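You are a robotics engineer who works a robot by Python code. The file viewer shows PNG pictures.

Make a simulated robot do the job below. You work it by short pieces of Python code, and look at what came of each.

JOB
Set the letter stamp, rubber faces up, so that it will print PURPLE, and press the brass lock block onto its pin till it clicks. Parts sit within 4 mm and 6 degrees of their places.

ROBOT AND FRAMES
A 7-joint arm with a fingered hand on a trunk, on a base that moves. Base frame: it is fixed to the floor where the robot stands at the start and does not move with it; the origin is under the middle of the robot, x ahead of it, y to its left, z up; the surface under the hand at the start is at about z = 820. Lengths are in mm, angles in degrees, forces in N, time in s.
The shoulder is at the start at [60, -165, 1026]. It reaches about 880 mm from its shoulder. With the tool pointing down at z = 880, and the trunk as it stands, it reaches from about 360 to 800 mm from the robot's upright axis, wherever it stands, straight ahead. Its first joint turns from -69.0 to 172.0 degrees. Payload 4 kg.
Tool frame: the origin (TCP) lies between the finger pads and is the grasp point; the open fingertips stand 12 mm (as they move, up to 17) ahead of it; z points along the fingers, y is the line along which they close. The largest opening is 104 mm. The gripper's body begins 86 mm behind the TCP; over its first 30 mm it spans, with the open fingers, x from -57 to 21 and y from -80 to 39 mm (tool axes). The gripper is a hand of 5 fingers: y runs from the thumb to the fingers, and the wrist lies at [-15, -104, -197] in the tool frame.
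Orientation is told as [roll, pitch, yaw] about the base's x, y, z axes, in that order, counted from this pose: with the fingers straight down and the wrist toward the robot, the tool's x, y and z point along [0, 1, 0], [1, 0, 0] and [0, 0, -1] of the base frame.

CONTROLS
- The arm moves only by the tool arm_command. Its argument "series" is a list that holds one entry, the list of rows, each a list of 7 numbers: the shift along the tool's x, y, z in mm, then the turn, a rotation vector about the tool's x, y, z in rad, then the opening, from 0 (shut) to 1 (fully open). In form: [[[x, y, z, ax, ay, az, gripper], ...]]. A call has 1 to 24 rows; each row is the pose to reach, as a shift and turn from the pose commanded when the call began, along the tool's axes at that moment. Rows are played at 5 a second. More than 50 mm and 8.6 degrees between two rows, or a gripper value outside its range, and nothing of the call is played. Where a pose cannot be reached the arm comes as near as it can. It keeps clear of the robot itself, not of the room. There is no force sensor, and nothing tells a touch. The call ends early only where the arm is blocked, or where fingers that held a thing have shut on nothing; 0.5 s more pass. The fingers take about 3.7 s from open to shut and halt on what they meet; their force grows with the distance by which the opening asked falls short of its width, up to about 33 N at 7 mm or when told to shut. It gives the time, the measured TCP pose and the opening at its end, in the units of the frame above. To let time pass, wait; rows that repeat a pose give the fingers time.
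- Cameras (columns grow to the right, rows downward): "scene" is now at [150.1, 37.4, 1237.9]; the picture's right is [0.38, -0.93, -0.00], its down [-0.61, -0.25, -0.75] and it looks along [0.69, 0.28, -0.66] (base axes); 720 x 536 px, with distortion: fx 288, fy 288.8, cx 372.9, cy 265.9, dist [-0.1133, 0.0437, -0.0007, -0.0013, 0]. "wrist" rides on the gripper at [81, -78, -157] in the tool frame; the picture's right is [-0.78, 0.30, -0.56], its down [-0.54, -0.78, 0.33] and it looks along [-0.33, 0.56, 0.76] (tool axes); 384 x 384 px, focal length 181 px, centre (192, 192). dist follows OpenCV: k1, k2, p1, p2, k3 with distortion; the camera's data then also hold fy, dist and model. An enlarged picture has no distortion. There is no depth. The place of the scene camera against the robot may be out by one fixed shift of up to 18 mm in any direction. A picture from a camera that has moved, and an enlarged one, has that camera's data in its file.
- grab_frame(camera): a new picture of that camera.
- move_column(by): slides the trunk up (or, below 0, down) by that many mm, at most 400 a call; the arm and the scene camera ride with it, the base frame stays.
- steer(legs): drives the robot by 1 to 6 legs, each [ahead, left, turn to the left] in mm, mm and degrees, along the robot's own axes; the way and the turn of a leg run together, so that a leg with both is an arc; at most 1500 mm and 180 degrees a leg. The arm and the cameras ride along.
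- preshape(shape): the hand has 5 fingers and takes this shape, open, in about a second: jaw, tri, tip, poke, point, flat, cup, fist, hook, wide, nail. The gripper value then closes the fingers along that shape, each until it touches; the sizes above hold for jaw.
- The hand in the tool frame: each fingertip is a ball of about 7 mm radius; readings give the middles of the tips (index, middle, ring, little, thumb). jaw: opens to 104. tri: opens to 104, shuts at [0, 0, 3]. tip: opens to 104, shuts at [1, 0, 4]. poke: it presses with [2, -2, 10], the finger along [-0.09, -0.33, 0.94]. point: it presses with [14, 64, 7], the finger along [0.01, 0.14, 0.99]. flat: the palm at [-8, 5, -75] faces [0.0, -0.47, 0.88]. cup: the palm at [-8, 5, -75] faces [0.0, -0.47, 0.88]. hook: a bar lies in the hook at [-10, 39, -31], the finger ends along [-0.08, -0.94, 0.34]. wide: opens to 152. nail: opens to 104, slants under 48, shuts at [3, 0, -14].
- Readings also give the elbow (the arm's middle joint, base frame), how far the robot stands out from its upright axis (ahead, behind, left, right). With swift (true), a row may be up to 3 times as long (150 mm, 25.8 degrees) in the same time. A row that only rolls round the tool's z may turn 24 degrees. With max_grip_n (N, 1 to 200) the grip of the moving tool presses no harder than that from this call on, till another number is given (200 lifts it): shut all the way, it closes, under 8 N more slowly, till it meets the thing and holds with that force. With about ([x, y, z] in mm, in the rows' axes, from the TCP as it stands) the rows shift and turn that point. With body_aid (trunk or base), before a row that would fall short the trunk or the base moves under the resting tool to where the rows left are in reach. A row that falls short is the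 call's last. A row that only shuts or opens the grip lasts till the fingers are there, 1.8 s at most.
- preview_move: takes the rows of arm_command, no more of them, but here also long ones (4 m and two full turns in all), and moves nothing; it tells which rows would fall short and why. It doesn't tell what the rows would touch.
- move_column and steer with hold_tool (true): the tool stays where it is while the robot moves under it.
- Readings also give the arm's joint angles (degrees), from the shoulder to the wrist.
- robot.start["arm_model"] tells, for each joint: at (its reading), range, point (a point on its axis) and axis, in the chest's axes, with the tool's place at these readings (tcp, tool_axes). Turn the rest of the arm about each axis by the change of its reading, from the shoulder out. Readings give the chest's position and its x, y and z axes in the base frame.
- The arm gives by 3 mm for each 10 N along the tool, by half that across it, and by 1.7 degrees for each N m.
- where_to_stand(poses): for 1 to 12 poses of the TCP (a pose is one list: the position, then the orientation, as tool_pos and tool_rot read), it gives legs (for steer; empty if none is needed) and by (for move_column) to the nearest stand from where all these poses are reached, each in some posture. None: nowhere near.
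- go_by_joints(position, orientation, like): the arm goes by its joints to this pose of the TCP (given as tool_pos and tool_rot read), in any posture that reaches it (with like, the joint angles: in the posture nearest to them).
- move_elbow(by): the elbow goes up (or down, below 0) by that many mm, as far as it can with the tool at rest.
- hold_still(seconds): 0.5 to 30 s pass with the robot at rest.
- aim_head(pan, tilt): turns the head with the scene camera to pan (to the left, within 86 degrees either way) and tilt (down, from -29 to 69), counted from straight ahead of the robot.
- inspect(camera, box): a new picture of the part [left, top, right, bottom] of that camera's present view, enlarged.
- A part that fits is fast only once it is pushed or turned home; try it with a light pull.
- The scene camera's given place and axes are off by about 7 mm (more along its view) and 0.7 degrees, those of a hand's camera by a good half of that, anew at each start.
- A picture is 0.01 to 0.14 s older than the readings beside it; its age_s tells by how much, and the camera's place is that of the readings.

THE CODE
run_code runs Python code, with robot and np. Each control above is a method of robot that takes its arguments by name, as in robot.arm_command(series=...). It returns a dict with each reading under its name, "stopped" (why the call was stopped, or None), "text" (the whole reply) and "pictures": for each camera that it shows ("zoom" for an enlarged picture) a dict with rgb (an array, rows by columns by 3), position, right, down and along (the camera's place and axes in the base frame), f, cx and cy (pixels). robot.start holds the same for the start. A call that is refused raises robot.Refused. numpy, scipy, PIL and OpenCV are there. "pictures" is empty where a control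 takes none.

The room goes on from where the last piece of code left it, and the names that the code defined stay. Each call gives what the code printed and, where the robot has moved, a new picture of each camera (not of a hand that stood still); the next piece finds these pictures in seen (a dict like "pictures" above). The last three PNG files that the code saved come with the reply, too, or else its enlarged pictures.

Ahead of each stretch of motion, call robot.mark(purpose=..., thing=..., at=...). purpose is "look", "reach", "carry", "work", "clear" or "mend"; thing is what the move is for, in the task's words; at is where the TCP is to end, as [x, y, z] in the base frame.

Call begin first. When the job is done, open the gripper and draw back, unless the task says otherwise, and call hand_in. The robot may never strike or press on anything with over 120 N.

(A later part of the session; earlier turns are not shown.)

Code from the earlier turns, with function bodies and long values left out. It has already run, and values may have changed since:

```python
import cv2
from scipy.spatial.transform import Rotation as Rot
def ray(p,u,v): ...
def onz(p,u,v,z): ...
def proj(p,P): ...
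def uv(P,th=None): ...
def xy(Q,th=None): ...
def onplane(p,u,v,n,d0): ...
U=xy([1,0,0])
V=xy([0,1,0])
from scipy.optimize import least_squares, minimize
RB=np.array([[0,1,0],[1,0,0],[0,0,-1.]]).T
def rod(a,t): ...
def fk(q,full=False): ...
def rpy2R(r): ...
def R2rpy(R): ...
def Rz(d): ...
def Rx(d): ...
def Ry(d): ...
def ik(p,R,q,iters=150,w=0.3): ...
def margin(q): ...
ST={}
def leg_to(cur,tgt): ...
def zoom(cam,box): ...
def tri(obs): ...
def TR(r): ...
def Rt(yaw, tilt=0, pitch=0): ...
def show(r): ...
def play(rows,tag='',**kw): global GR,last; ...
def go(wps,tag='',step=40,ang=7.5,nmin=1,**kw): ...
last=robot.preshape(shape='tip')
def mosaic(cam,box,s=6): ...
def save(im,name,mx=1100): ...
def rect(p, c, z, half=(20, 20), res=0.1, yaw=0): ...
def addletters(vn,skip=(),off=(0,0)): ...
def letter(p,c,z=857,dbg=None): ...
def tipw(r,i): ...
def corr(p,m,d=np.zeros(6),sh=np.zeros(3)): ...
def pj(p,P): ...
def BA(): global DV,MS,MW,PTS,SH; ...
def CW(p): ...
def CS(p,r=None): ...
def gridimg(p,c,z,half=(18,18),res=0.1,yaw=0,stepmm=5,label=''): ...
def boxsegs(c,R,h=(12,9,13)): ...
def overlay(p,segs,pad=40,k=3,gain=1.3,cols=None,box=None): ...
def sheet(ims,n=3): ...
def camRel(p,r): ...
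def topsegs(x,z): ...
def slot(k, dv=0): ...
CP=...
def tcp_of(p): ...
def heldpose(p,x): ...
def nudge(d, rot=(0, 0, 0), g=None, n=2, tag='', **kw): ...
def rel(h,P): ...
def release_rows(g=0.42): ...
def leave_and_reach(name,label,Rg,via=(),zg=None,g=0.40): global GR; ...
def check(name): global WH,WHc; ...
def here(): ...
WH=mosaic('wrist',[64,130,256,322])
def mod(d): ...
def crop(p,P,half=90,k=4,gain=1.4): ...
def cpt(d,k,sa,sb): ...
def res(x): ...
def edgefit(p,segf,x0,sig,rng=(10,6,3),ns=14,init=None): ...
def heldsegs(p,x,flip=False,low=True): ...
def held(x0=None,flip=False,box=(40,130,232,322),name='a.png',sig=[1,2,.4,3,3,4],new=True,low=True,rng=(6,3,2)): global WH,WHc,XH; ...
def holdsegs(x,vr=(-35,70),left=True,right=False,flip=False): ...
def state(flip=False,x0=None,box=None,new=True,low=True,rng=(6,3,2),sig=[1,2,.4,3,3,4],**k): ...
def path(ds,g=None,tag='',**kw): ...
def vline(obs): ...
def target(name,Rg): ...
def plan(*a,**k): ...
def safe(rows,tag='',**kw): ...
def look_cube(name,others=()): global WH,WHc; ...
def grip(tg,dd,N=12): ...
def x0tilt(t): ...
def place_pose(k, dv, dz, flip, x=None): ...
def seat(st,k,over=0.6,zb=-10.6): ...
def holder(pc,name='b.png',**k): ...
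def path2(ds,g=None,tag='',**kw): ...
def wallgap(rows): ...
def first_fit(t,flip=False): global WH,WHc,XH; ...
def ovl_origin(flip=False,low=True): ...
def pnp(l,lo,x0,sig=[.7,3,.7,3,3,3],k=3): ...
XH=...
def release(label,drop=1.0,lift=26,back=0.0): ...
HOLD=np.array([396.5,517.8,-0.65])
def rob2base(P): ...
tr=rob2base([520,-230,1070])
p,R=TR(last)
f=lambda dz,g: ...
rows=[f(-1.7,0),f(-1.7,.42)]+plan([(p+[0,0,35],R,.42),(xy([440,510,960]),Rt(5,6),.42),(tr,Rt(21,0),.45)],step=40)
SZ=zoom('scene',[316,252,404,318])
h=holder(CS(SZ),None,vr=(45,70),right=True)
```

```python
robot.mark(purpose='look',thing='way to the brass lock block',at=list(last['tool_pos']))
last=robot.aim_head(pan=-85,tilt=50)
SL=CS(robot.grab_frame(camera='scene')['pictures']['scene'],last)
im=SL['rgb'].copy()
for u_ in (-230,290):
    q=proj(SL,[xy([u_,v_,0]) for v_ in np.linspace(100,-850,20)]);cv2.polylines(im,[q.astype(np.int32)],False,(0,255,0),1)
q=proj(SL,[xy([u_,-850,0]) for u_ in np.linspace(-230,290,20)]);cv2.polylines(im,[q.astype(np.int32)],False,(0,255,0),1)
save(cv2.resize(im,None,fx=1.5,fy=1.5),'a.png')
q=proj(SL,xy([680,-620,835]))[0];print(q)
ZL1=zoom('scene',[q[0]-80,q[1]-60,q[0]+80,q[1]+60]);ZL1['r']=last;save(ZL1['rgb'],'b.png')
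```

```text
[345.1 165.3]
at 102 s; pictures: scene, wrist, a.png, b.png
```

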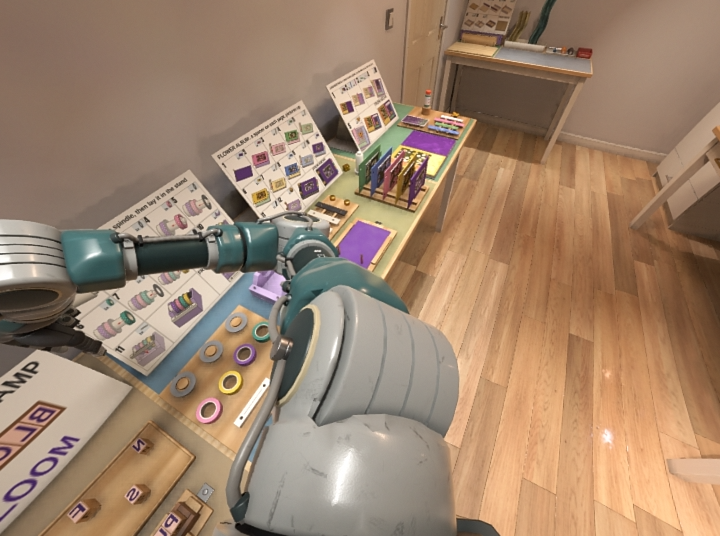

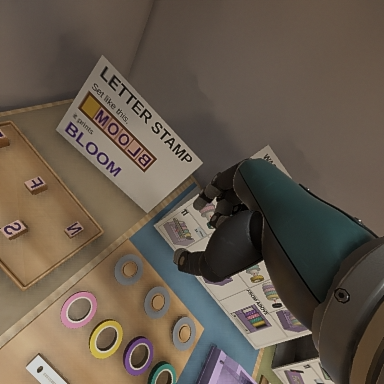

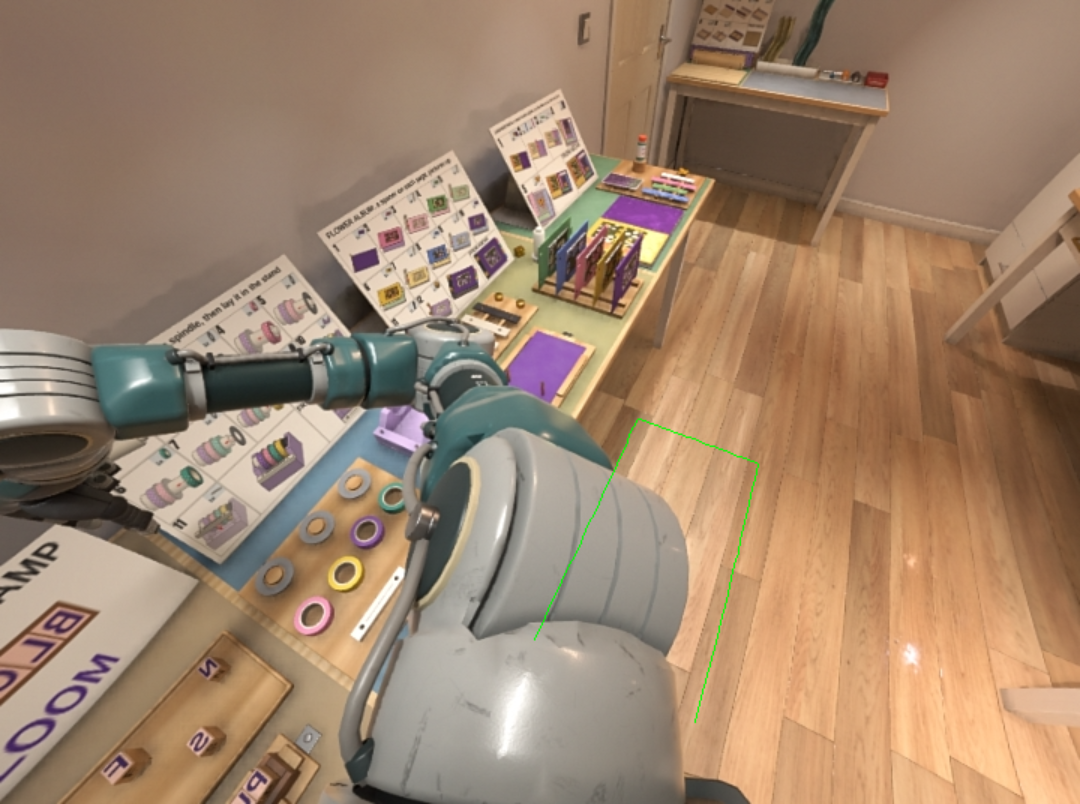

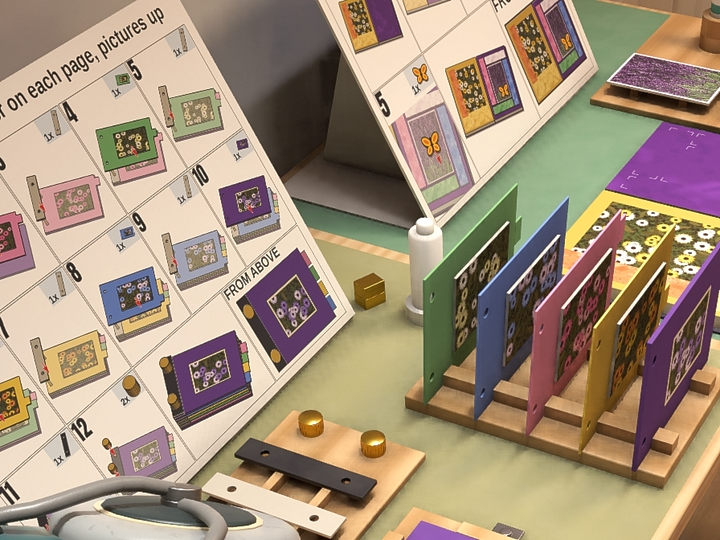

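```python
Zc=CS(ZL1)
for n,(b,t) in dict(bottle=((423,313),(425,222)),greenL=((424,405),(423,280)),purpleL=((633,470),(648,345)),block=((370,303),(370,280))).items():
    B_=uv(onz(Zc,*b,822 if n in('bottle','block') else 830));T_=uv(onplane(Zc,*t,V,B_[1]));print(n,B_,T_)
    if n=='greenL':print(' far top',uv(onplane(Zc,517,183,U,B_[0])))
print('card corner',uv(onz(Zc,354,314,825)),'next card',uv(onz(Zc,440,228,825)))
Zbc=corr(ST['br'],MS,DV['S0'],SH)
print([uv(onz(Zbc,*q,821.5)) for q in [(143,283),(163,350),(375,408)]])
ZL2=zoom('scene',[q[0]-24,q[1]-18,q[0]+24,q[1]+18]);ZL2['r']=last;save(ZL2['rgb'],'b.png')
```

```text
bottle [ 614.9 -614.3  822. ] [ 609.  -614.3  914.5]
greenL [ 543.8 -480.7  830. ] [ 539.7 -480.7  949.8]
 far top [ 543.8 -665.4  941.1]
purpleL [ 350.5 -478.9  830. ] [ 350.7 -478.9  948. ]
block [ 668.  -607.1  822. ] [ 666.  -607.1  846.7]
card corner [ 670.  -580.5  825. ] next card [ 667.3 -752.2  825. ]
[array([ 680.6, -611.2,  821.5]), array([ 665.5, -604.5,  821.5]), array([ 656. , -626.1,  821.5])]
at 102 s; pictures: b.png
```

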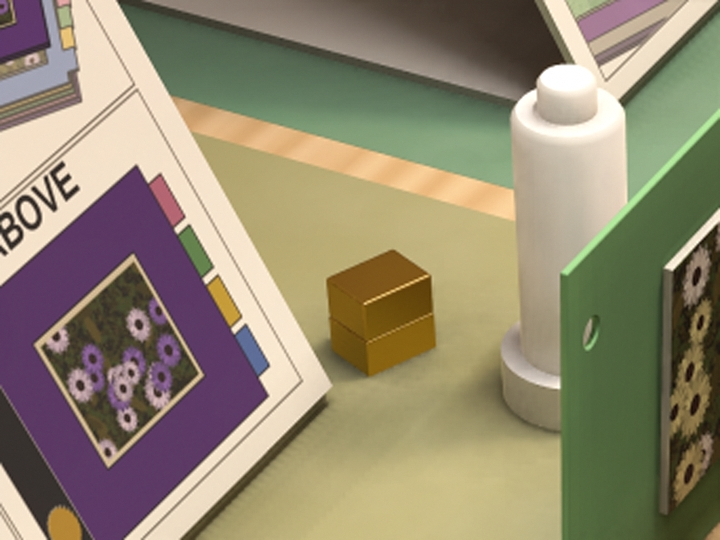

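```python
HOME=list(last['robot x, y, heading'])
tg=np.r_[xy([28,-480,0])[:2],HOME[2]];leg=leg_to(HOME,tg);print(leg)
robot.mark(purpose='reach',thing='brass lock block',at=xy([668,-618,844]).tolist())
last=robot.steer(legs=[leg]);show(last);print(last['robot x, y, heading'],last['text'].split('\n')[0])
last=robot.aim_head(pan=-35,tilt=52)
S8=CS(robot.grab_frame(camera='scene')['pictures']['scene'],last)
q=proj(S8,xy([660,-612,850]))[0];print(q)
Z8=zoom('scene',[q[0]-40,q[1]-30,q[0]+40,q[1]+30]);Z8['r']=last;save(Z8['rgb'],'a.png')
w=CW(robot.grab_frame(camera='wrist')['pictures']['wrist']);q=proj(w,xy([660,-612,850]))[0];print(q)
W8=mosaic('wrist',[int(q[0])-64,int(q[1])-64,int(q[0])+64,min(384,int(q[1])+64)]);save(W8['rgb'],'b.png')
```

```text
[-305.06056663553545, -782.0812515292415, 0.0]
t 107.3 uv [ 605.2 -487.6 1073.5] rot [ 0.  -0.1 22.2] w 46.3 stopped None
 q [36.0, 52.3, -24.4, 120.8, 45.2, -91.0, 38.3] elbow [ 383.2 -789.9 1122.2] tips [[-0.4, 29.3, 3.8], [-8.7, -4.7, -47.1], [-25.2, -6.7, -56.0], [-36.8, -7.7, -62.3], [0.5, -31.4, 3.4]]
[161.5, -445.5, 36.8] t: 107.3
[377.8 258.6]
[183.5 273.6]
at 109 s; pictures: scene, wrist, a.png, b.png
```

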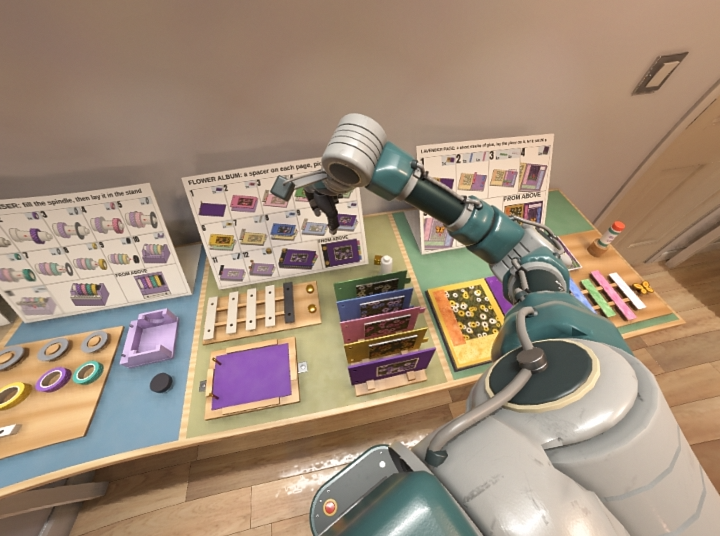

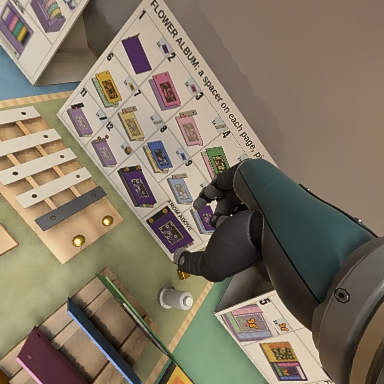

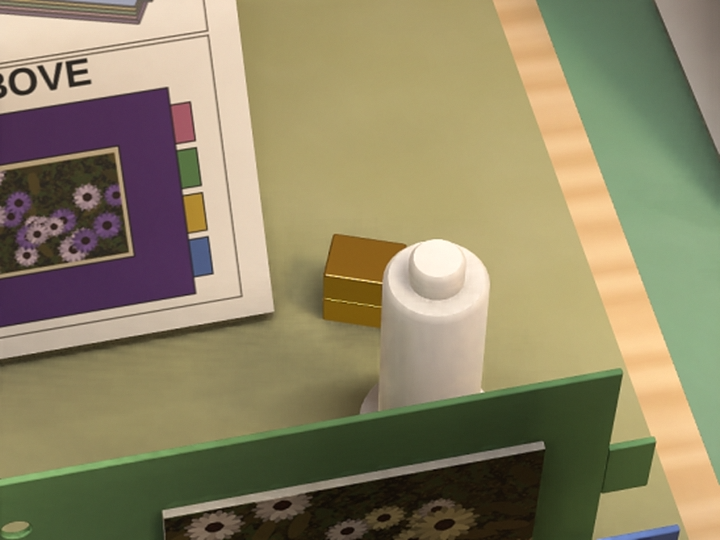

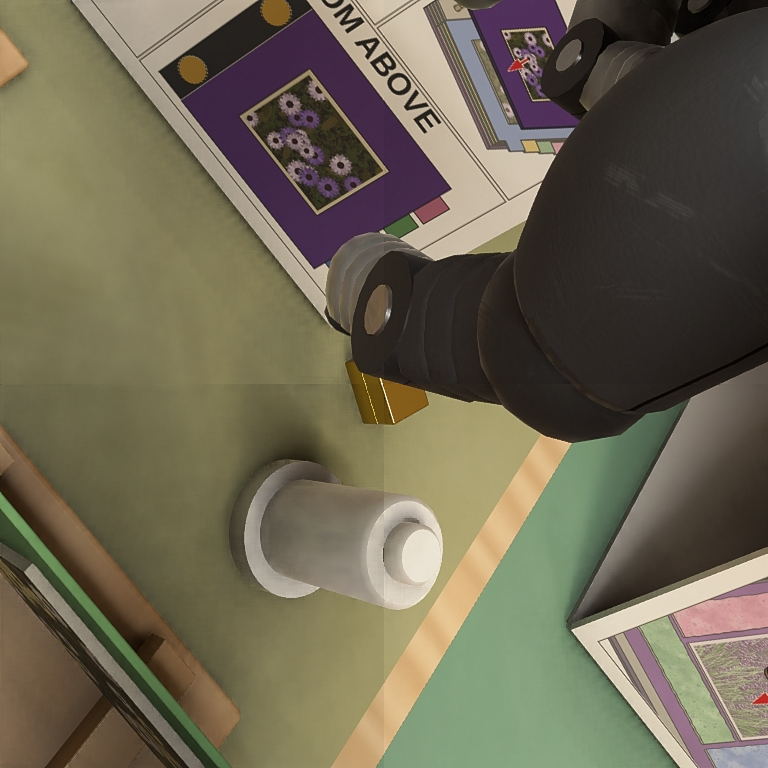

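```python
Z8c=CS(Z8);W8c=CW(W8);ZL2c=CS(ZL2)
def T_(n,o):
    P,e=tri(o);print(n,uv(P),round(e,1));return uv(P)
T_('bottle top',[(Z8c,(438,258)),(W8c,(420,553))]);T_('bottle top3',[(Z8c,(438,258)),(W8c,(420,553)),(ZL2c,(567,78))])
T_('blk top front-left',[(Z8c,(325,275)),(ZL2c,(363,303)),(Zbc,(282,232))])
T_('blk top back-left',[(Z8c,(334,235)),(ZL2c,(327,279)),(Zbc,(257,165))])
T_('blk bot front-left',[(Z8c,(324,319)),(ZL2c,(369,375)),(Zbc,(163,350))])
T_('blk top front-right',[(W8c,(395,424)),(ZL2c,(431,274)),(Zbc,(495,290))])
T_('blk top back-right',[(W8c,(428,405)),(ZL2c,(393,250)),(Zbc,(468,217))])
T_('blk bot front-right',[(W8c,(363,423)),(ZL2c,(436,343)),(Zbc,(375,408))])
T_('card corner',[(Z8c,(274,311)),(ZL2c,(331,388)),(Zbc,(62,301))])
print('card top right',uv(onplane(Z8c,236,0,V,-585)))
print('next card', uv(onz(W8c,570,626,825)),uv(onplane(S8,417,146,V,-755)))
print('bottle r',np.linalg.norm(onz(Z8c,383,285,905)-onz(Z8c,490,283,905))/2)
```

```text
bottle top [ 608.6 -622.3  914.6] 0.9
bottle top3 [ 612.  -623.8  909.8] 2.4
blk top front-left [ 666.9 -603.   841.8] 3.3
blk top back-left [ 682.2 -609.6  841.6] 3.3
blk bot front-left [ 666.8 -602.7  819.2] 3.1
blk top front-right [ 659.  -627.3  840.1] 3.4
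blk top back-right [ 674.1 -633.4  840.5] 3.9
blk bot front-right [ 658.  -626.3  818.6] 3.4
card corner [ 669.6 -587.   824.3] 3.8
card top right [ 705.7 -585.   928.5]
next card [ 666.7 -748.4  825. ] [ 824.1 -755.  1079.9]
bottle r 15.149076877201448
at 109 s; pictures: none, as the robot has not moved
```

```python
Rg=Rt(69,3)
rows=plan([(xy([648,-585,1010]),Rt(50,2),.38),(xy([666,-620,925]),Rg,.34)],step=38)
safe(rows,'overBrass')
W9=mosaic('wrist',[64,128,256,320]);W9c=CW(W9);save(W9['rgb'],'a.png',1200)
q=proj(S8,xy([660,-612,880]))[0]
Z9=zoom('scene',[q[0]-48,q[1]-36,q[0]+48,q[1]+36]);Z9['r']=last;save(Z9['rgb'],'b.png')
```

```text
8 every row is in reach
t 111.5 uv [ 665.6 -620.9  924.3] rot [ 2.7 -0.1 68.9] w 34.7 stopped None
 q [22.1, 57.4, -16.6, 80.0, 88.4, -69.5, -50.3] elbow [ 343.6 -832.1 1121. ] tips [[0.4, 25.4, 4.1], [-8.7, -4.7, -47.1], [-24.8, -7.3, -55.3], [-35.9, -8.1, -62.1], [-0.3, -26.1, 2.9]]
at 112 s; pictures: scene, wrist, a.png, b.png
```

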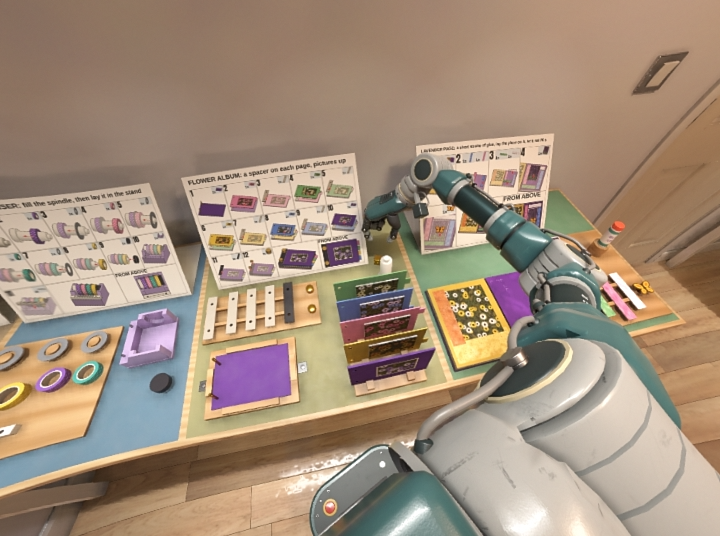

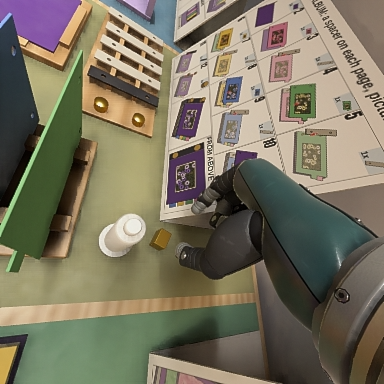

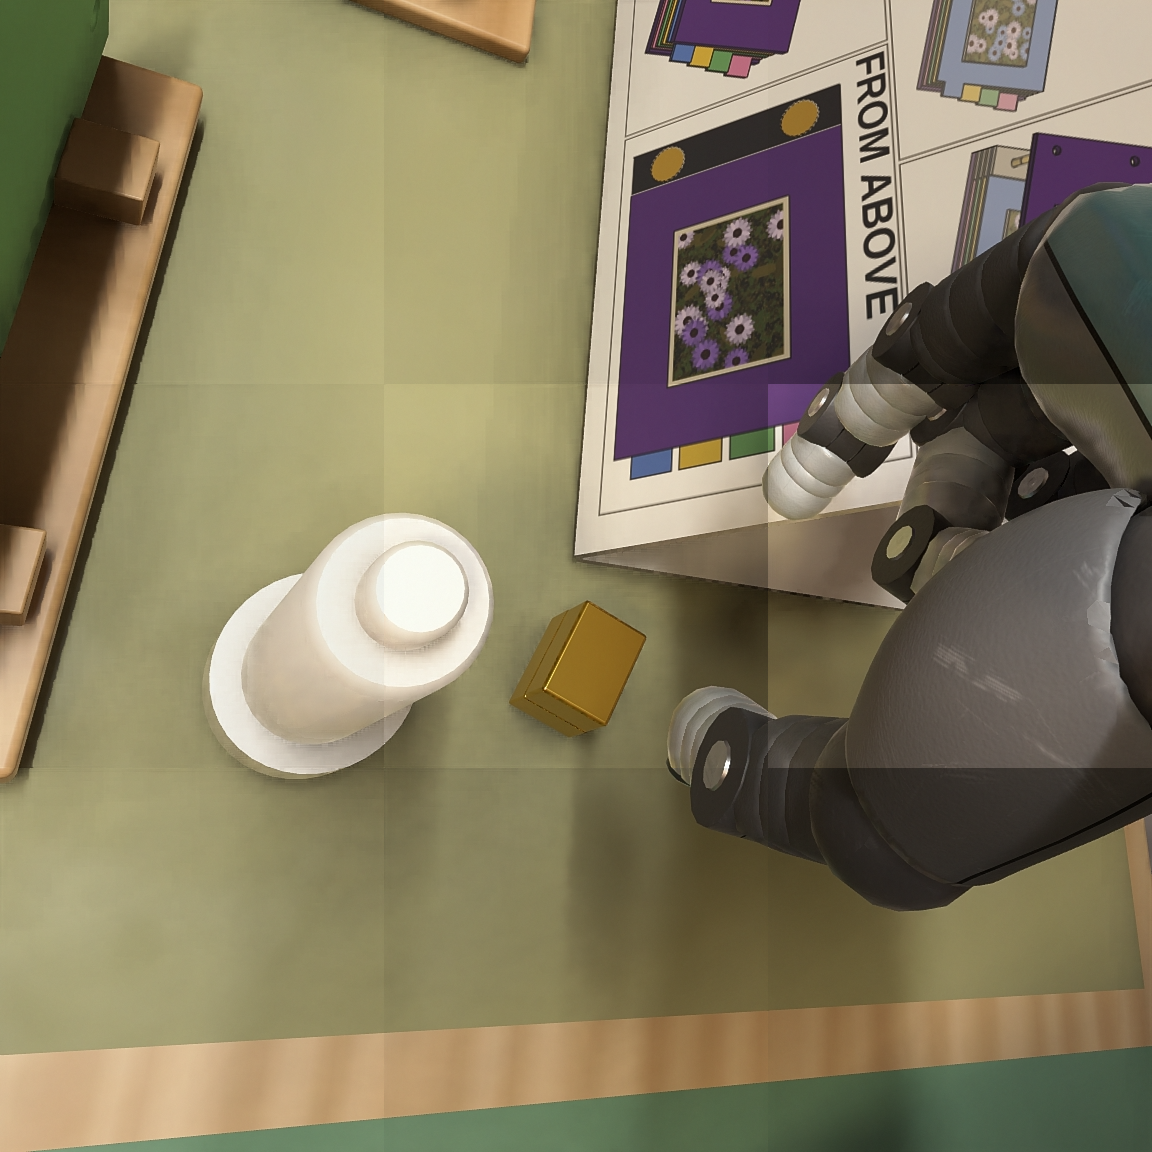

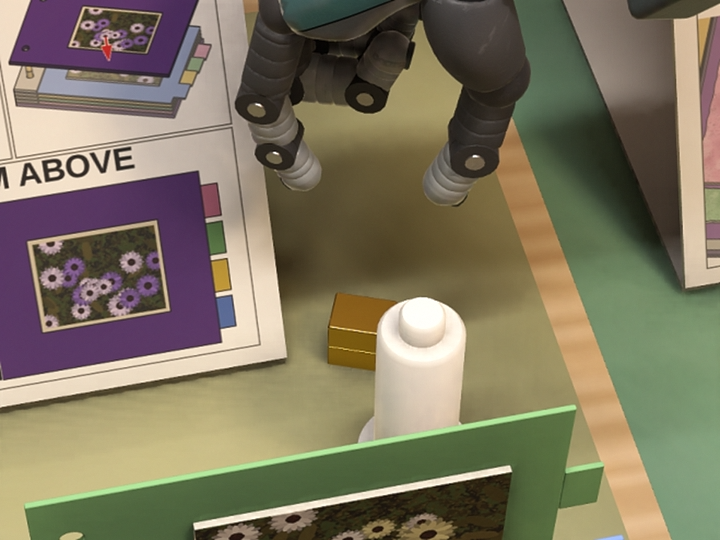

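```python
Z9c=CS(Z9);P9,R9=tcp_of(W9)
def Tt(n,o):
    P,e=tri(o);t=R9.T@(P-P9);print(n,uv(P),round(e,1),'tool',t);return P
for n,a,b in [('idx DIP',(818,404),(275,158)),('idx PIP',(900,320),(257,109)),('mid DIP',(900,543),(366,99)),('th IP',(716,768),(475,162)),('idx tip',(797,486),(302,172)),('card corner',(574,555),(287,358)),('card pic',(614,459),(220,343)),('flower',(790,358),(169,310)),('bottle',(421,589),(423,316)),('blk TFL',(587,602),(331,328)),('blk TBL',(646,636),(338,294))]:
    Tt(n,[(W9c,a),(Z9c,b)])
for n,a,b in [('TFR',(543,686),(395,424)),('TBR',(606,725),(428,405)),('BFR',(510,703),(363,423)),('bottle',(421,589),(420,553)),('flower',(790,358),(388,170)),('flower2',(669,386),(318,214))]:
    Tt(n,[(W9c,a),(W8c,b)])
save(cv2.resize(W9['rgb'][580:760,490:670],None,fx=5,fy=5,interpolation=cv2.INTER_CUBIC),'a.png')
```

```text
idx DIP [ 673.3 -585.4  930.7] 0.2 tool [ 5.4 36.5 -5.3]
idx PIP [ 673.1 -579.6  956.7] 0.1 tool [  9.   41.9 -31.1]
mid DIP [ 674.1 -617.7  951.6] 0.1 tool [ -5.9   6.7 -26.8]
th IP [ 649.9 -651.1  936.3] 1.0 tool [  3.9 -33.2 -11.1]
idx tip [ 678.3 -596.1  915.4] 0.4 tool [-3.8 28.4  9.5]
card corner [ 669.3 -587.6  820.8] 0.8 tool [  3.1  32.9 104.6]
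card pic [ 675.3 -562.6  830.2] 0.7 tool [ 7.  58.4 95.4]
flower [ 697.1 -541.9  854.6] 16.1 tool [-4.7 85.6 70.4]
bottle [ 610.  -623.1  909.1] 0.8 tool [ 49.9 -21.5  18.4]
blk TFL [ 666.6 -604.2  838.4] 0.5 tool [ 0.6 16.4 86.8]
blk TBL [ 683.  -610.8  837.6] 0.4 tool [-17.1  16.2  86.8]
TFR [ 655.4 -626.1  843.7] 0.7 tool [ 3.4 -8.  81.7]
TBR [ 671.5 -633.5  841.8] 0.2 tool [-14.4  -9.1  82.6]
BFR [ 655.7 -626.6  819.2] 0.3 tool [  1.7  -8.4 106.1]
bottle [ 609.3 -624.5  912.4] 0.7 tool [ 50.2 -22.9  15.1]
flower [ 700.3 -547.5  879.4] 0.3 tool [-8.5 81.5 45.4]
flower2 [ 681.7 -547.5  849.3] 0.5 tool [ 7.3 74.8 76.3]
at 112 s; pictures: a.png
```

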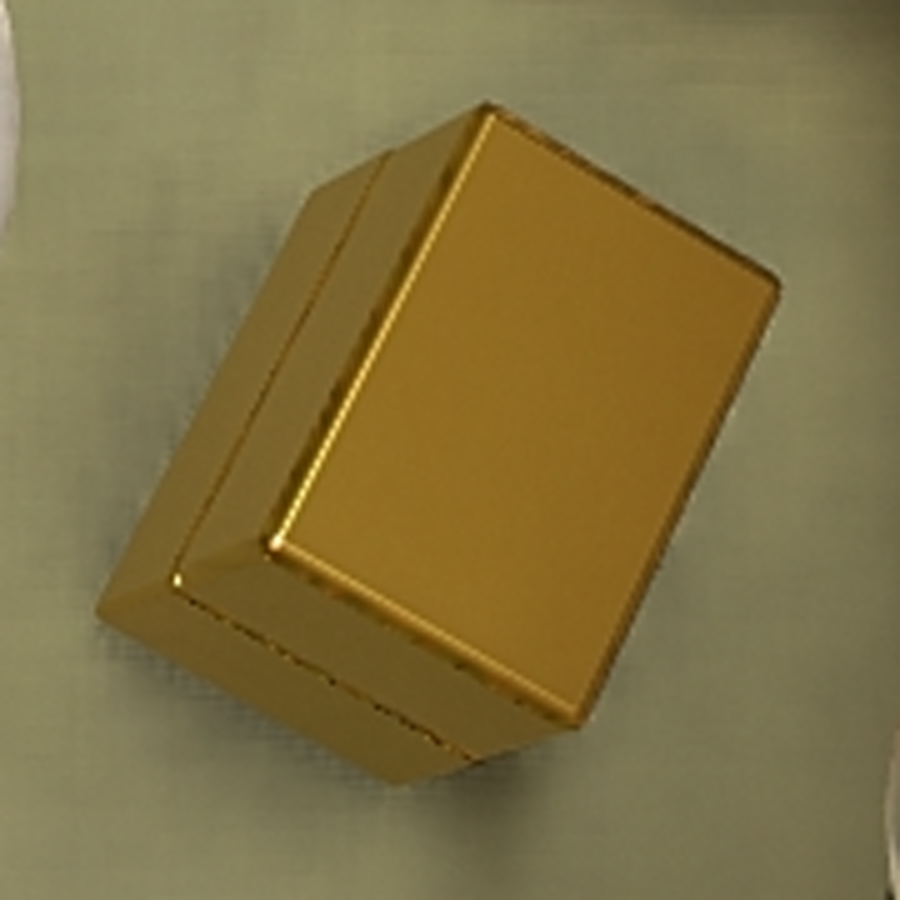

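```python
qB=np.array([(485,100),(783,282),(580,728),(271,545),(313,190),(97,612),(396,786)])/5+[490,580]
sg=np.array([(1,1,0),(1,-1,0),(-1,-1,0),(-1,1,0),(1,1,-1),(-1,1,-1),(-1,-1,-1)],float)
for zb in (819,820.5,822):
    def res(x): return (pj(W9c,xy((sg*x[:3])@Rz(x[5]).T+[x[3],x[4],zb+x[2]]))-qB).ravel()
    s=least_squares(res,[12,9,23,668,-618,69]);print(zb,np.round(s.x,2).tolist(),np.abs(s.fun).max())
    if zb==820.5:BL=s.x
c0=uv(onz(W9c,574,555,825));print('card corner',c0)
cd=np.array([np.sin(np.radians(31)),0,np.cos(np.radians(31))]);cn=np.array([-cd[2],0,cd[0]])
e1=uv(onplane(W9c,900,502,xy(cn),cn@c0));print('edge',e1);cd=(e1-c0)/np.linalg.norm(e1-c0)
def carddist(P):
    r=P-c0;a=max(r@cd,0);w=np.array([0,1.,0]);b=max((r-a*cd)@w,0);return np.linalg.norm(r-a*cd-b*w)
sph={'tip':((.4,25.4,4.1),7.5),'DIP':((2,34,-11),8),'PIP':((5,39,-36),9),'MCP':((12,28,-78),13),'mPIP':((-9,30,-40),10),'mMCP':((-8,29,-80),13),'rPIP':((-28,28,-45),10),'lPIP':((-45,22,-52),10),'lMCP':((-46,28,-88),13),'thIP':((0,-36,-16),9),'thMP':((3,-45,-50),13),'thenar':((3,-35,-80),21)}
for tilt,pitch,dy in [(3,0,0),(3,0,-3),(0,0,-3),(3,-4,-3),(5,-4,-3)]:
    Rg=Rt(BL[5],tilt,pitch);tg=xy([BL[3],BL[4],839.5])-Rg@[.5,-.5-dy,3.5]
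    o={n:round(carddist(uv(tg+Rg@np.array(c)))-r_,1) for n,(c,r_) in sph.items()}
    bt=min(np.hypot(max(np.linalg.norm(uv(tg+Rg@np.array(c))[:2]-[609,-624])-15,0),max(uv(tg+Rg@np.array(c))[2]-914,0))-r_ for c,r_ in sph.values())
    print(tilt,pitch,dy,{k:float(v) for k,v in o.items()},'bottle',round(bt,1))
```

```text
819 [11.78, 8.74, 22.95, 668.04, -619.35, 66.25] 1.292322185303533
820.5 [11.71, 8.69, 22.82, 667.47, -619.62, 66.25] 1.2923225632493995
822 [11.64, 8.64, 22.69, 666.91, -619.89, 66.25] 1.29232220075869
card corner [ 667.1 -589.4  825. ]
edge [ 713.6 -589.9  902.5]
3 0 0 {'tip': -0.7, 'DIP': -4.7, 'PIP': 6.8, 'MCP': 32.2, 'mPIP': 1.6, 'mMCP': 17.6, 'rPIP': 6.4, 'lPIP': 20.7, 'lMCP': 11.2, 'thIP': 60.2, 'thMP': 73.6, 'thenar': 65.8} bottle 19.1
3 0 -3 {'tip': 1.8, 'DIP': -3.6, 'PIP': 7.9, 'MCP': 33.3, 'mPIP': 4.1, 'mMCP': 19.4, 'rPIP': 9.0, 'lPIP': 23.0, 'lMCP': 14.1, 'thIP': 63.1, 'thMP': 76.4, 'thenar': 68.4} bottle 19.6
0 0 -3 {'tip': 1.8, 'DIP': -3.1, 'PIP': 9.4, 'MCP': 36.4, 'mPIP': 5.2, 'mMCP': 22.4, 'rPIP': 8.0, 'lPIP': 20.9, 'lMCP': 13.5, 'thIP': 63.1, 'thMP': 76.8, 'thenar': 69.6} bottle 15.4
3 -4 -3 {'tip': 1.7, 'DIP': -2.0, 'PIP': 10.0, 'MCP': 36.7, 'mPIP': 7.5, 'mMCP': 24.1, 'rPIP': 12.1, 'lPIP': 25.9, 'lMCP': 20.5, 'thIP': 63.8, 'thMP': 78.9, 'thenar': 72.7} bottle 20.2
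5 -4 -3 {'tip': 1.7, 'DIP': -2.3, 'PIP': 8.9, 'MCP': 34.8, 'mPIP': 7.0, 'mMCP': 22.3, 'rPIP': 12.9, 'lPIP': 27.3, 'lMCP': 21.2, 'thIP': 63.8, 'thMP': 78.7, 'thenar': 72.1} bottle 22.9
at 112 s; pictures: none, as the robot has not moved
```

```python
def clear(dyaw,tilt,pitch,dx,dy,cl,zc=839.3):
    Rg=Rt(BL[5]+dyaw,tilt,pitch);tg=xy([BL[3],BL[4],zc])-Rg@[.3-dx,-.5-dy,3.5]
    s2={n:(np.array(c)+[0,{'tip':-cl,'DIP':-.85*cl,'PIP':-.5*cl,'thIP':.85*cl}.get(n,0),0],r_) for n,(c,r_) in sph.items()}
    o={n:round(float(carddist(uv(tg+Rg@c))-r_),1) for n,(c,r_) in s2.items() if n in('tip','DIP','PIP','mPIP','rPIP')}
    bt=min(np.hypot(max(np.linalg.norm(uv(tg+Rg@c)[:2]-[609,-624])-15,0),max(uv(tg+Rg@c)[2]-914,0))-r_ for c,r_ in s2.values())
    tips=[Rz(-BL[5])@(uv(tg+Rg@np.array(c))-[BL[3],BL[4],843.3]) for c in ((.4,25.4-cl,4.1),(-.3,-26.1+cl,2.9))]
    print((dyaw,tilt,pitch,dx,dy,cl),o,'bottle',round(bt,1),'tips',tips,'cam',uv(tg+Rg@CP))
    return tg,Rg
for a in [(8,0,-4,2,-1,2),(10,0,-5,2,-1,2),(12,0,-5,1.5,-1,2),(10,-3,-5,2,-1,2),(10,0,-8,2,-1,2),(14,0,-5,1,-1,2),(6,-3,-6,3,-1,2),(0,-5,-8,3,-1,2)]: clear(*a)
```

```text
(8, 0, -4, 2, -1, 2) {'tip': 1.0, 'DIP': 3.5, 'PIP': 17.1, 'mPIP': 9.4, 'rPIP': 4.9} bottle 19.1 tips [array([22.4,  5.3, -3. ]), array([-24.5,  -2. ,  -5.1])] cam [ 563.9 -684.   993.4]
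(10, 0, -5, 2, -1, 2) {'tip': 1.4, 'DIP': 4.8, 'PIP': 18.6, 'mPIP': 10.5, 'rPIP': 5.0} bottle 21.0 tips [array([22.2,  6. , -2.6]), array([-24.4,  -2.9,  -5.5])] cam [ 565.6 -690.2  991.8]
(12, 0, -5, 1.5, -1, 2) {'tip': 1.5, 'DIP': 5.3, 'PIP': 19.3, 'mPIP': 10.7, 'rPIP': 4.2} bottle 22.8 tips [array([22. ,  6.3, -2.6]), array([-24.2,  -4.2,  -5.5])] cam [ 568.6 -693.8  991.8]
(10, -3, -5, 2, -1, 2) {'tip': 1.3, 'DIP': 5.4, 'PIP': 20.3, 'mPIP': 12.4, 'rPIP': 6.0} bottle 17.2 tips [array([22.1,  6.1, -2.7]), array([-24.4,  -3. ,  -5.6])] cam [ 557.9 -688.3  987.3]
(10, 0, -8, 2, -1, 2) {'tip': 1.8, 'DIP': 5.8, 'PIP': 20.0, 'mPIP': 12.5, 'rPIP': 7.9} bottle 22.6 tips [array([22.1,  6. , -1.4]), array([-24.3,  -2.9,  -6.8])] cam [ 563.7 -697.8  986.7]
(14, 0, -5, 1, -1, 2) {'tip': 1.6, 'DIP': 5.8, 'PIP': 19.9, 'mPIP': 10.8, 'rPIP': 3.4} bottle 24.6 tips [array([21.9,  6.6, -2.6]), array([-23.9,  -5.6,  -5.5])] cam [ 571.7 -697.3  991.8]
(6, -3, -6, 3, -1, 2) {'tip': 1.2, 'DIP': 4.7, 'PIP': 19.5, 'mPIP': 12.7, 'rPIP': 8.3} bottle 13.9 tips [array([22.4,  5.6, -2.4]), array([-24.6,  -0.3,  -6.1])] cam [ 551.7 -682.7  985.6]
(0, -5, -8, 3, -1, 2) {'tip': 1.0, 'DIP': 3.2, 'PIP': 18.6, 'mPIP': 13.8, 'rPIP': 12.5} bottle 7.8 tips [array([22.8,  3.3, -1.7]), array([-24.4,   2.1,  -7. ])] cam [ 539.3 -673.1  978.9]
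at 112 s; pictures: none, as the robot has not moved
```

```python
tg,Rg=clear(10,-1,-4,1.5,-2,2)
rows=plan([(tg+[0,0,50],Rg,.31),(tg+[0,0,16],Rg,.30)],step=22,ang=5)
safe(rows,'atBrass');print('aim',uv(tg))
W10=mosaic('wrist',[100,150,228,278]);W10c=CW(W10);save(cv2.resize(W10['rgb'],None,fx=1.5,fy=1.5,interpolation=cv2.INTER_CUBIC),'a.png',1200)
Z10=zoom('scene',[q[0]-48,q[1]-36,q[0]+48,q[1]+36]);Z10['r']=last;save(Z10['rgb'],'b.png')
```

```text
(10, -1, -4, 1.5, -2, 2) {'tip': 2.0, 'DIP': 4.4, 'PIP': 18.5, 'mPIP': 10.6, 'rPIP': 5.2} bottle 20.1 tips [array([21.3,  5.4, -3.1]), array([-25.3,  -3.6,  -5.2])] cam [ 563.9 -688.   991.9]
5 every row is in reach
t 113.0 uv [ 667.4 -620.3  860.1] rot [-0.8 -3.8 76.3] w 32.3 stopped None
 q [19.5, 51.8, -16.0, 71.4, 90.8, -66.3, -69.0] elbow [ 338.5 -811.7 1089.1] tips [[0.7, 23.8, 3.5], [-8.7, -4.7, -47.1], [-24.8, -7.3, -55.3], [-35.9, -8.1, -62.1], [0.4, -24.0, 2.9]]
aim [ 665.8 -621.   842.7]
at 113 s; pictures: scene, wrist, a.png, b.png
```

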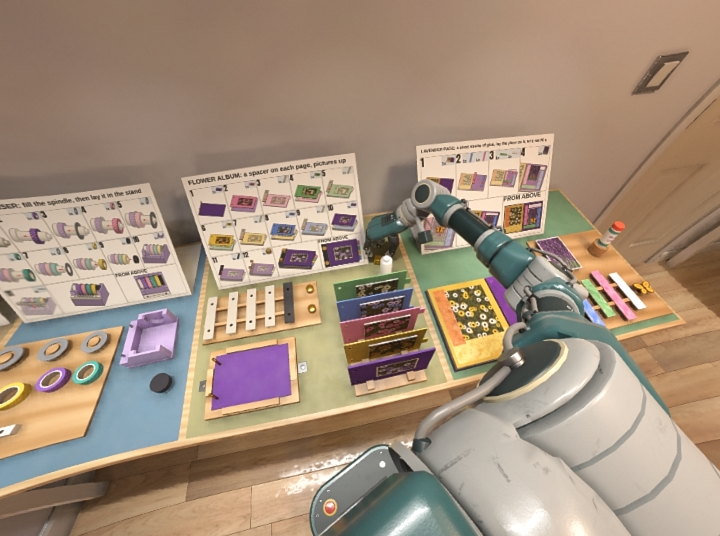

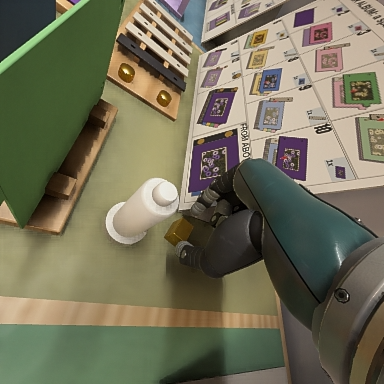

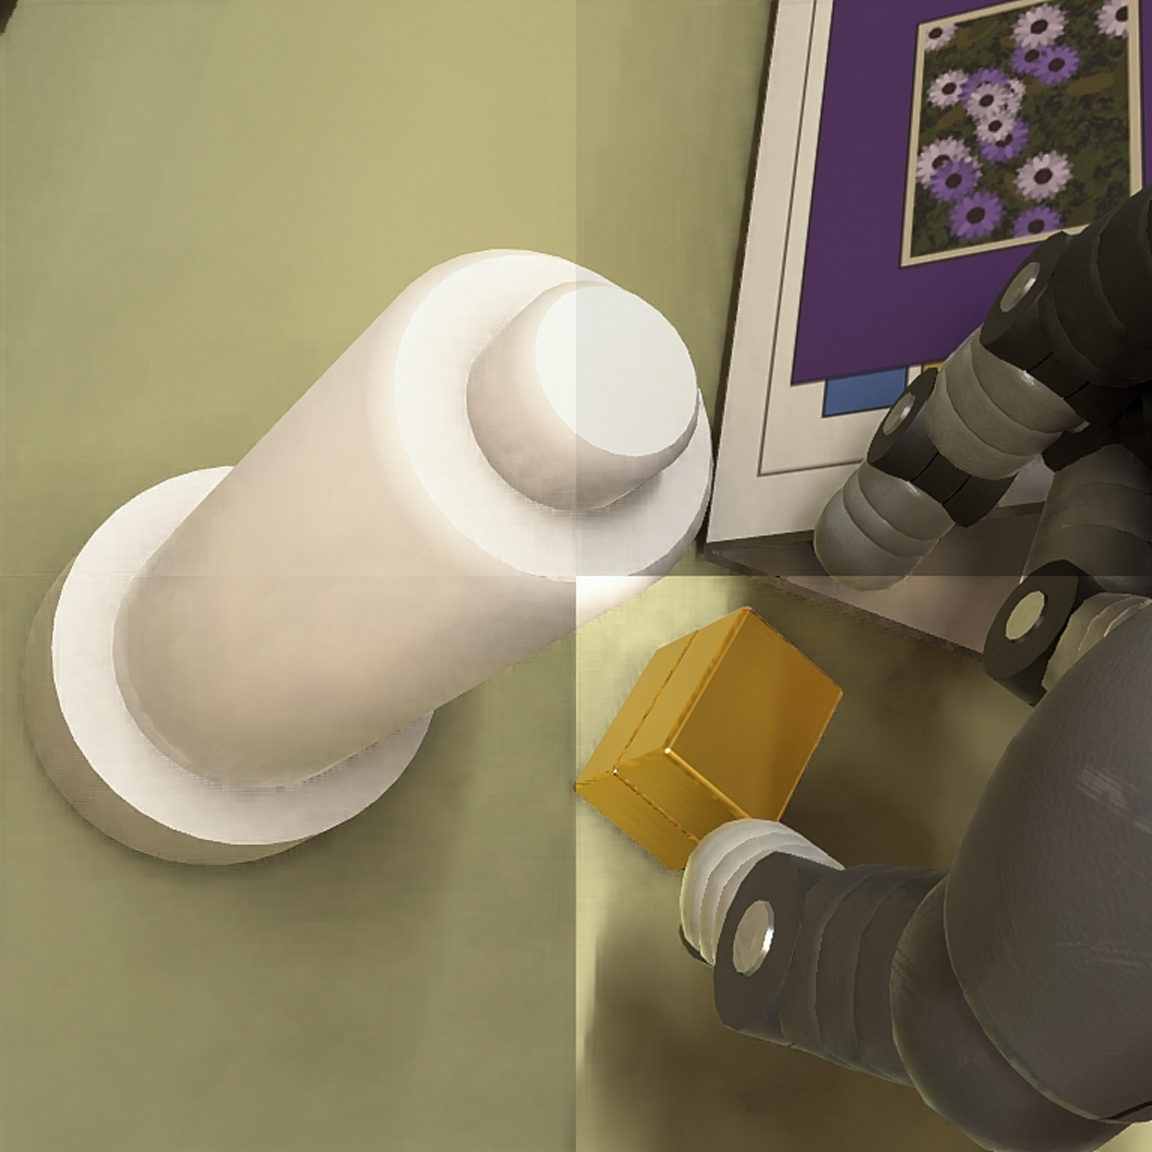

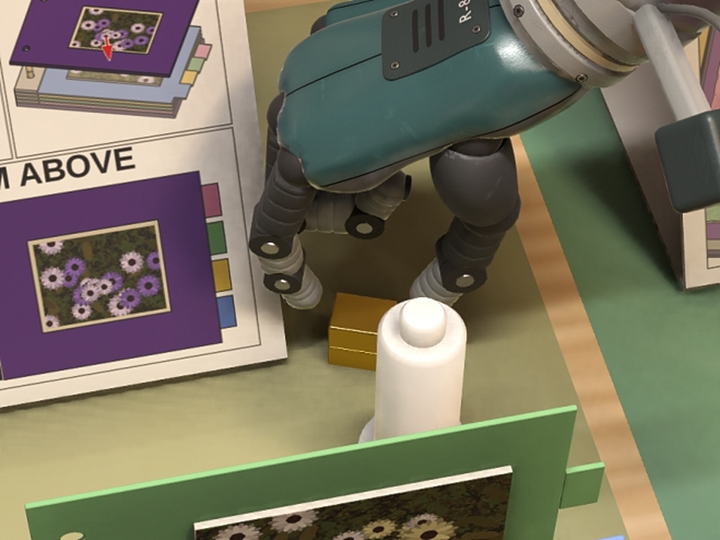

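```python
q10=np.array([(746,605),(843,689),(664,751),(659,649),(575,788),(676,871)])/1.5;i10=[0,1,3,4,5,6]
ex=[((574,555),(706,543),None),((614,459),(791,385),None),((669,386),(900,268),(318,214)),((421,589),(617,370),(420,553)),((599,514),(758,475),None),((673,231),(919,22),(240,115))]
def res(x):
    M=xy((sg*x[:3])@Rz(x[6]).T+x[3:6]);c9=corr(W9,MW,x[7:13]);c10=corr(W10,MW,x[13:19]);c8=corr(W8,MW,x[19:25]);E=x[25:].reshape(-1,3)
    o=[(pj(c9,M)-qB).ravel(),(pj(c10,M[i10])-q10).ravel(),(pj(c8,M[[3,2,5]])-[(395,424),(428,405),(363,423)]).ravel()/1.5,x[7:25]/np.tile([.8,.8,.7,.12,.12,.12],3)]
    for P,(a,b,c) in zip(E,ex):
        o+=[pj(c9,P)-a,pj(c10,P)-np.array(b)/1.5]+([pj(c8,P)-c] if c else [])
    return np.concatenate(o)
s=least_squares(res,np.r_[11.7,8.7,22.8,667.5,-619.6,843.3,66.2,np.zeros(18),np.concatenate([tri([(W9c,a),(W10c,np.array(b)/1.5)])[0] for a,b,c in ex])])
print(np.round(s.x[:25],2).tolist(),np.abs(s.fun).max(),np.sqrt(np.diag(np.linalg.inv(s.jac.T@s.jac)))[:7].round(2).tolist())
BD=s.x[:3];BP=s.x[3:7];print('card corner',uv(s.x[25:28]))
now=tcp_of(W10)[0]+s.x[13:16];print('tcp now',uv(now))
p,R=TR(last)
for i in (0,4): print(Rz(-BP[3])@(uv(now+R@np.array(last['fingertips'][i]))-BP[:3]))
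```

```text
[11.71, 8.71, 22.14, 667.33, -619.2, 843.42, 66.39, -0.22, 0.76, -0.39, -0.01, -0.03, -0.1, 0.93, -0.44, 0.36, 0.11, 0.01, 0.0, -0.71, -0.32, 0.03, -0.06, 0.06, 0.02] 1.827407366196553 [0.12, 0.09, 0.31, 1.0, 0.65, 1.71, 0.26]
card corner [ 667.1 -589.2  825.4]
tcp now [ 666.5 -620.3  859.2]
[22.2  5.1 13.9]
[-24.7  -3.4  11.3]
at 113 s; pictures: none, as the robot has not moved
```

```python
d=Rz(BP[3])@[-0.9,0.2,-16.7];d2=Rz(BP[3])@[0,0,-16.7]
f=lambda d,g:list(map(float,R.T@xy(d)))+[0,0,0,g]
play([f(d*[.7,.7,.35],.30),f(d*[1,1,.75],.30),f(d,.30),f(d2,0)],'gripBrass',max_grip_n=18)
W11=mosaic('wrist',[128,164,256,292]);W11c=CW(W11);save(cv2.resize(W11['rgb'][200:520,200:520],None,fx=3,fy=3,interpolation=cv2.INTER_CUBIC),'a.png',1200)
Z10=zoom('scene',[q[0]-48,q[1]-36,q[0]+48,q[1]+36]);Z10['r']=last;save(Z10['rgb'],'b.png')
```

```text
t 115.3 uv [ 667.2 -620.9  843.7] rot [-0.8 -3.8 76.3] w 21.3 stopped None
 q [19.5, 50.3, -16.4, 69.0, 90.5, -65.6, -71.1] elbow [ 340.7 -806.9 1084.9] tips [[4.7, 14.7, 4.3], [-9.0, -4.5, -53.5], [-24.8, -7.4, -62.1], [-36.3, -8.0, -67.2], [-2.1, -17.4, 1.9]]
at 115 s; pictures: scene, wrist, a.png, b.png
```

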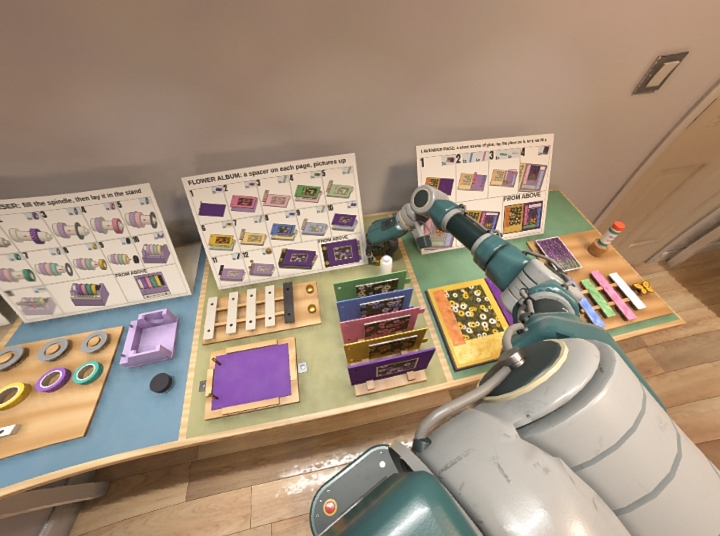

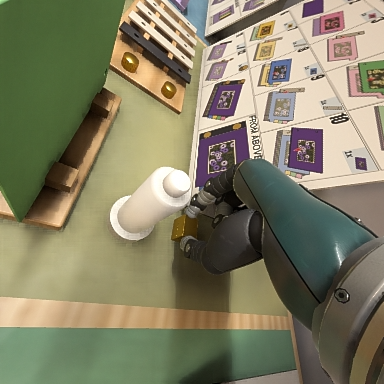

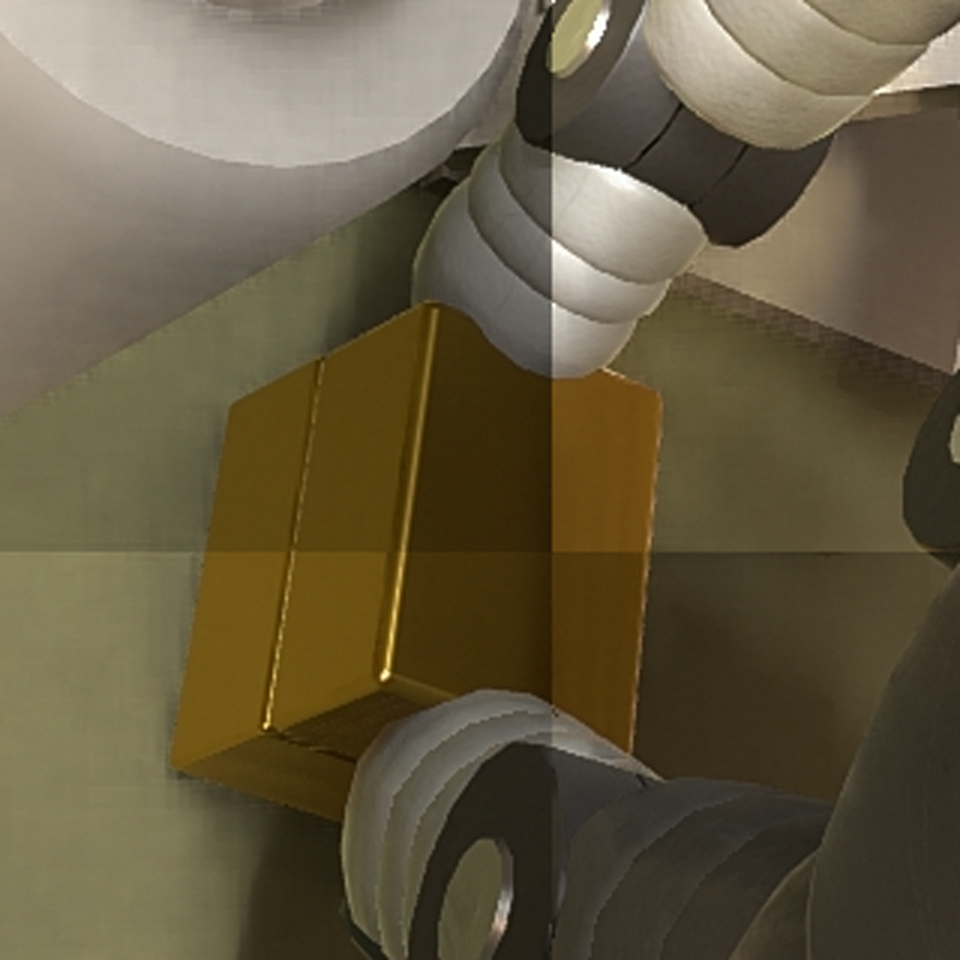

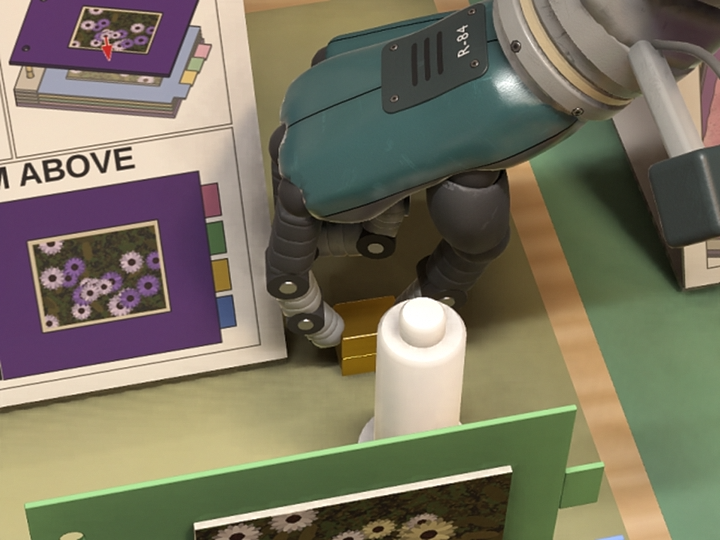

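```python
BD=np.array([11.71,8.71,22.3])
def bpnp(W,l,lo,x0,sig,k=3):
    Wc=CW(W);M=np.array([a[:3] for a in l],float)*BD;q_=np.array([a[3:] for a in l],float)/k+lo
    def f(x):
        c,R=heldpose(W,x);return np.r_[((pj(Wc,M@R.T+c)-q_)/.8).ravel(),(x-x0)/sig]
    s=least_squares(f,x0);x=s.x;print('pnp',x,np.abs(s.fun).max())
    c,R=heldpose(W,x);print('top',uv(c),'ang',Rot.from_matrix(Rz(-15)@R).as_euler('xyz',degrees=True))
    Rb=Rot.from_rotvec(np.radians(x[3:])).as_matrix()
    for i in (0,4): print(' tip in block',Rb.T@(RB@np.array(last['fingertips'][i])-x[:3]))
    return x
XBr=bpnp(W11,[(1,1,0,430,298),(1,-1,0,664,393),(-1,1,0,384,678),(1,1,-1,231,407),(-1,1,-1,171,768)],[200,200],np.array([-1,0,0,1,4,10.]),[3,3,1.5,5,5,10])
```

```text
pnp [-0.6  1.6  0.4  1.7  5.6 11. ] 0.6240826545704437
top [ 665.  -621.9  843.9] ang [ 0.7  2.  87.2]
 tip in block [16.   0.  -3.2]
 tip in block [-16.9  -0.5  -3.9]
at 115 s; pictures: none, as the robot has not moved
```

```python
PIN=HOLD[:2]+(Rz(HOLD[2])@[0,55,0])[:2]
robot.mark(purpose='carry',thing='brass lock block',at=xy([*PIN,866]).tolist())
p,R=TR(last);tr=rob2base([500,-150,1050]);print(uv(tr))
rows=plan([(p+xy([0,-.5,14]),R,0),(p+xy([0,-2,50]),R,0),(p+xy([0,0,112]),Rt(68),0),(xy([625,-545,1030]),Rt(45),0),(tr,Rt(18),0)],step=36)
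safe(rows,'liftBrass',max_grip_n=13)
W12=mosaic('wrist',[128,164,256,292]);save(cv2.resize(W12['rgb'][200:520,200:520],None,fx=3,fy=3,interpolation=cv2.INTER_CUBIC),'a.png',1200)
Z10=zoom('scene',[q[0]-48,q[1]-36,q[0]+48,q[1]+36]);Z10['r']=last;save(Z10['rgb'],'b.png')
```

```text
[ 560.7 -425.7 1050. ]
12 every row is in reach
t 118.8 uv [ 560.6 -426.5 1051.3] rot [ 0.3 -0.1 18.3] w 18.6 stopped None
 q [37.0, 42.2, -32.7, 126.4, 33.2, -99.9, 49.6] elbow [ 396.5 -741.1 1087.3] tips [[0.5, 15.4, 3.3], [-8.9, -1.9, -59.1], [-25.3, -3.4, -65.9], [-37.2, -5.4, -70.1], [-0.1, -17.4, 3.0]]
at 119 s; pictures: scene, wrist, a.png, b.png
```

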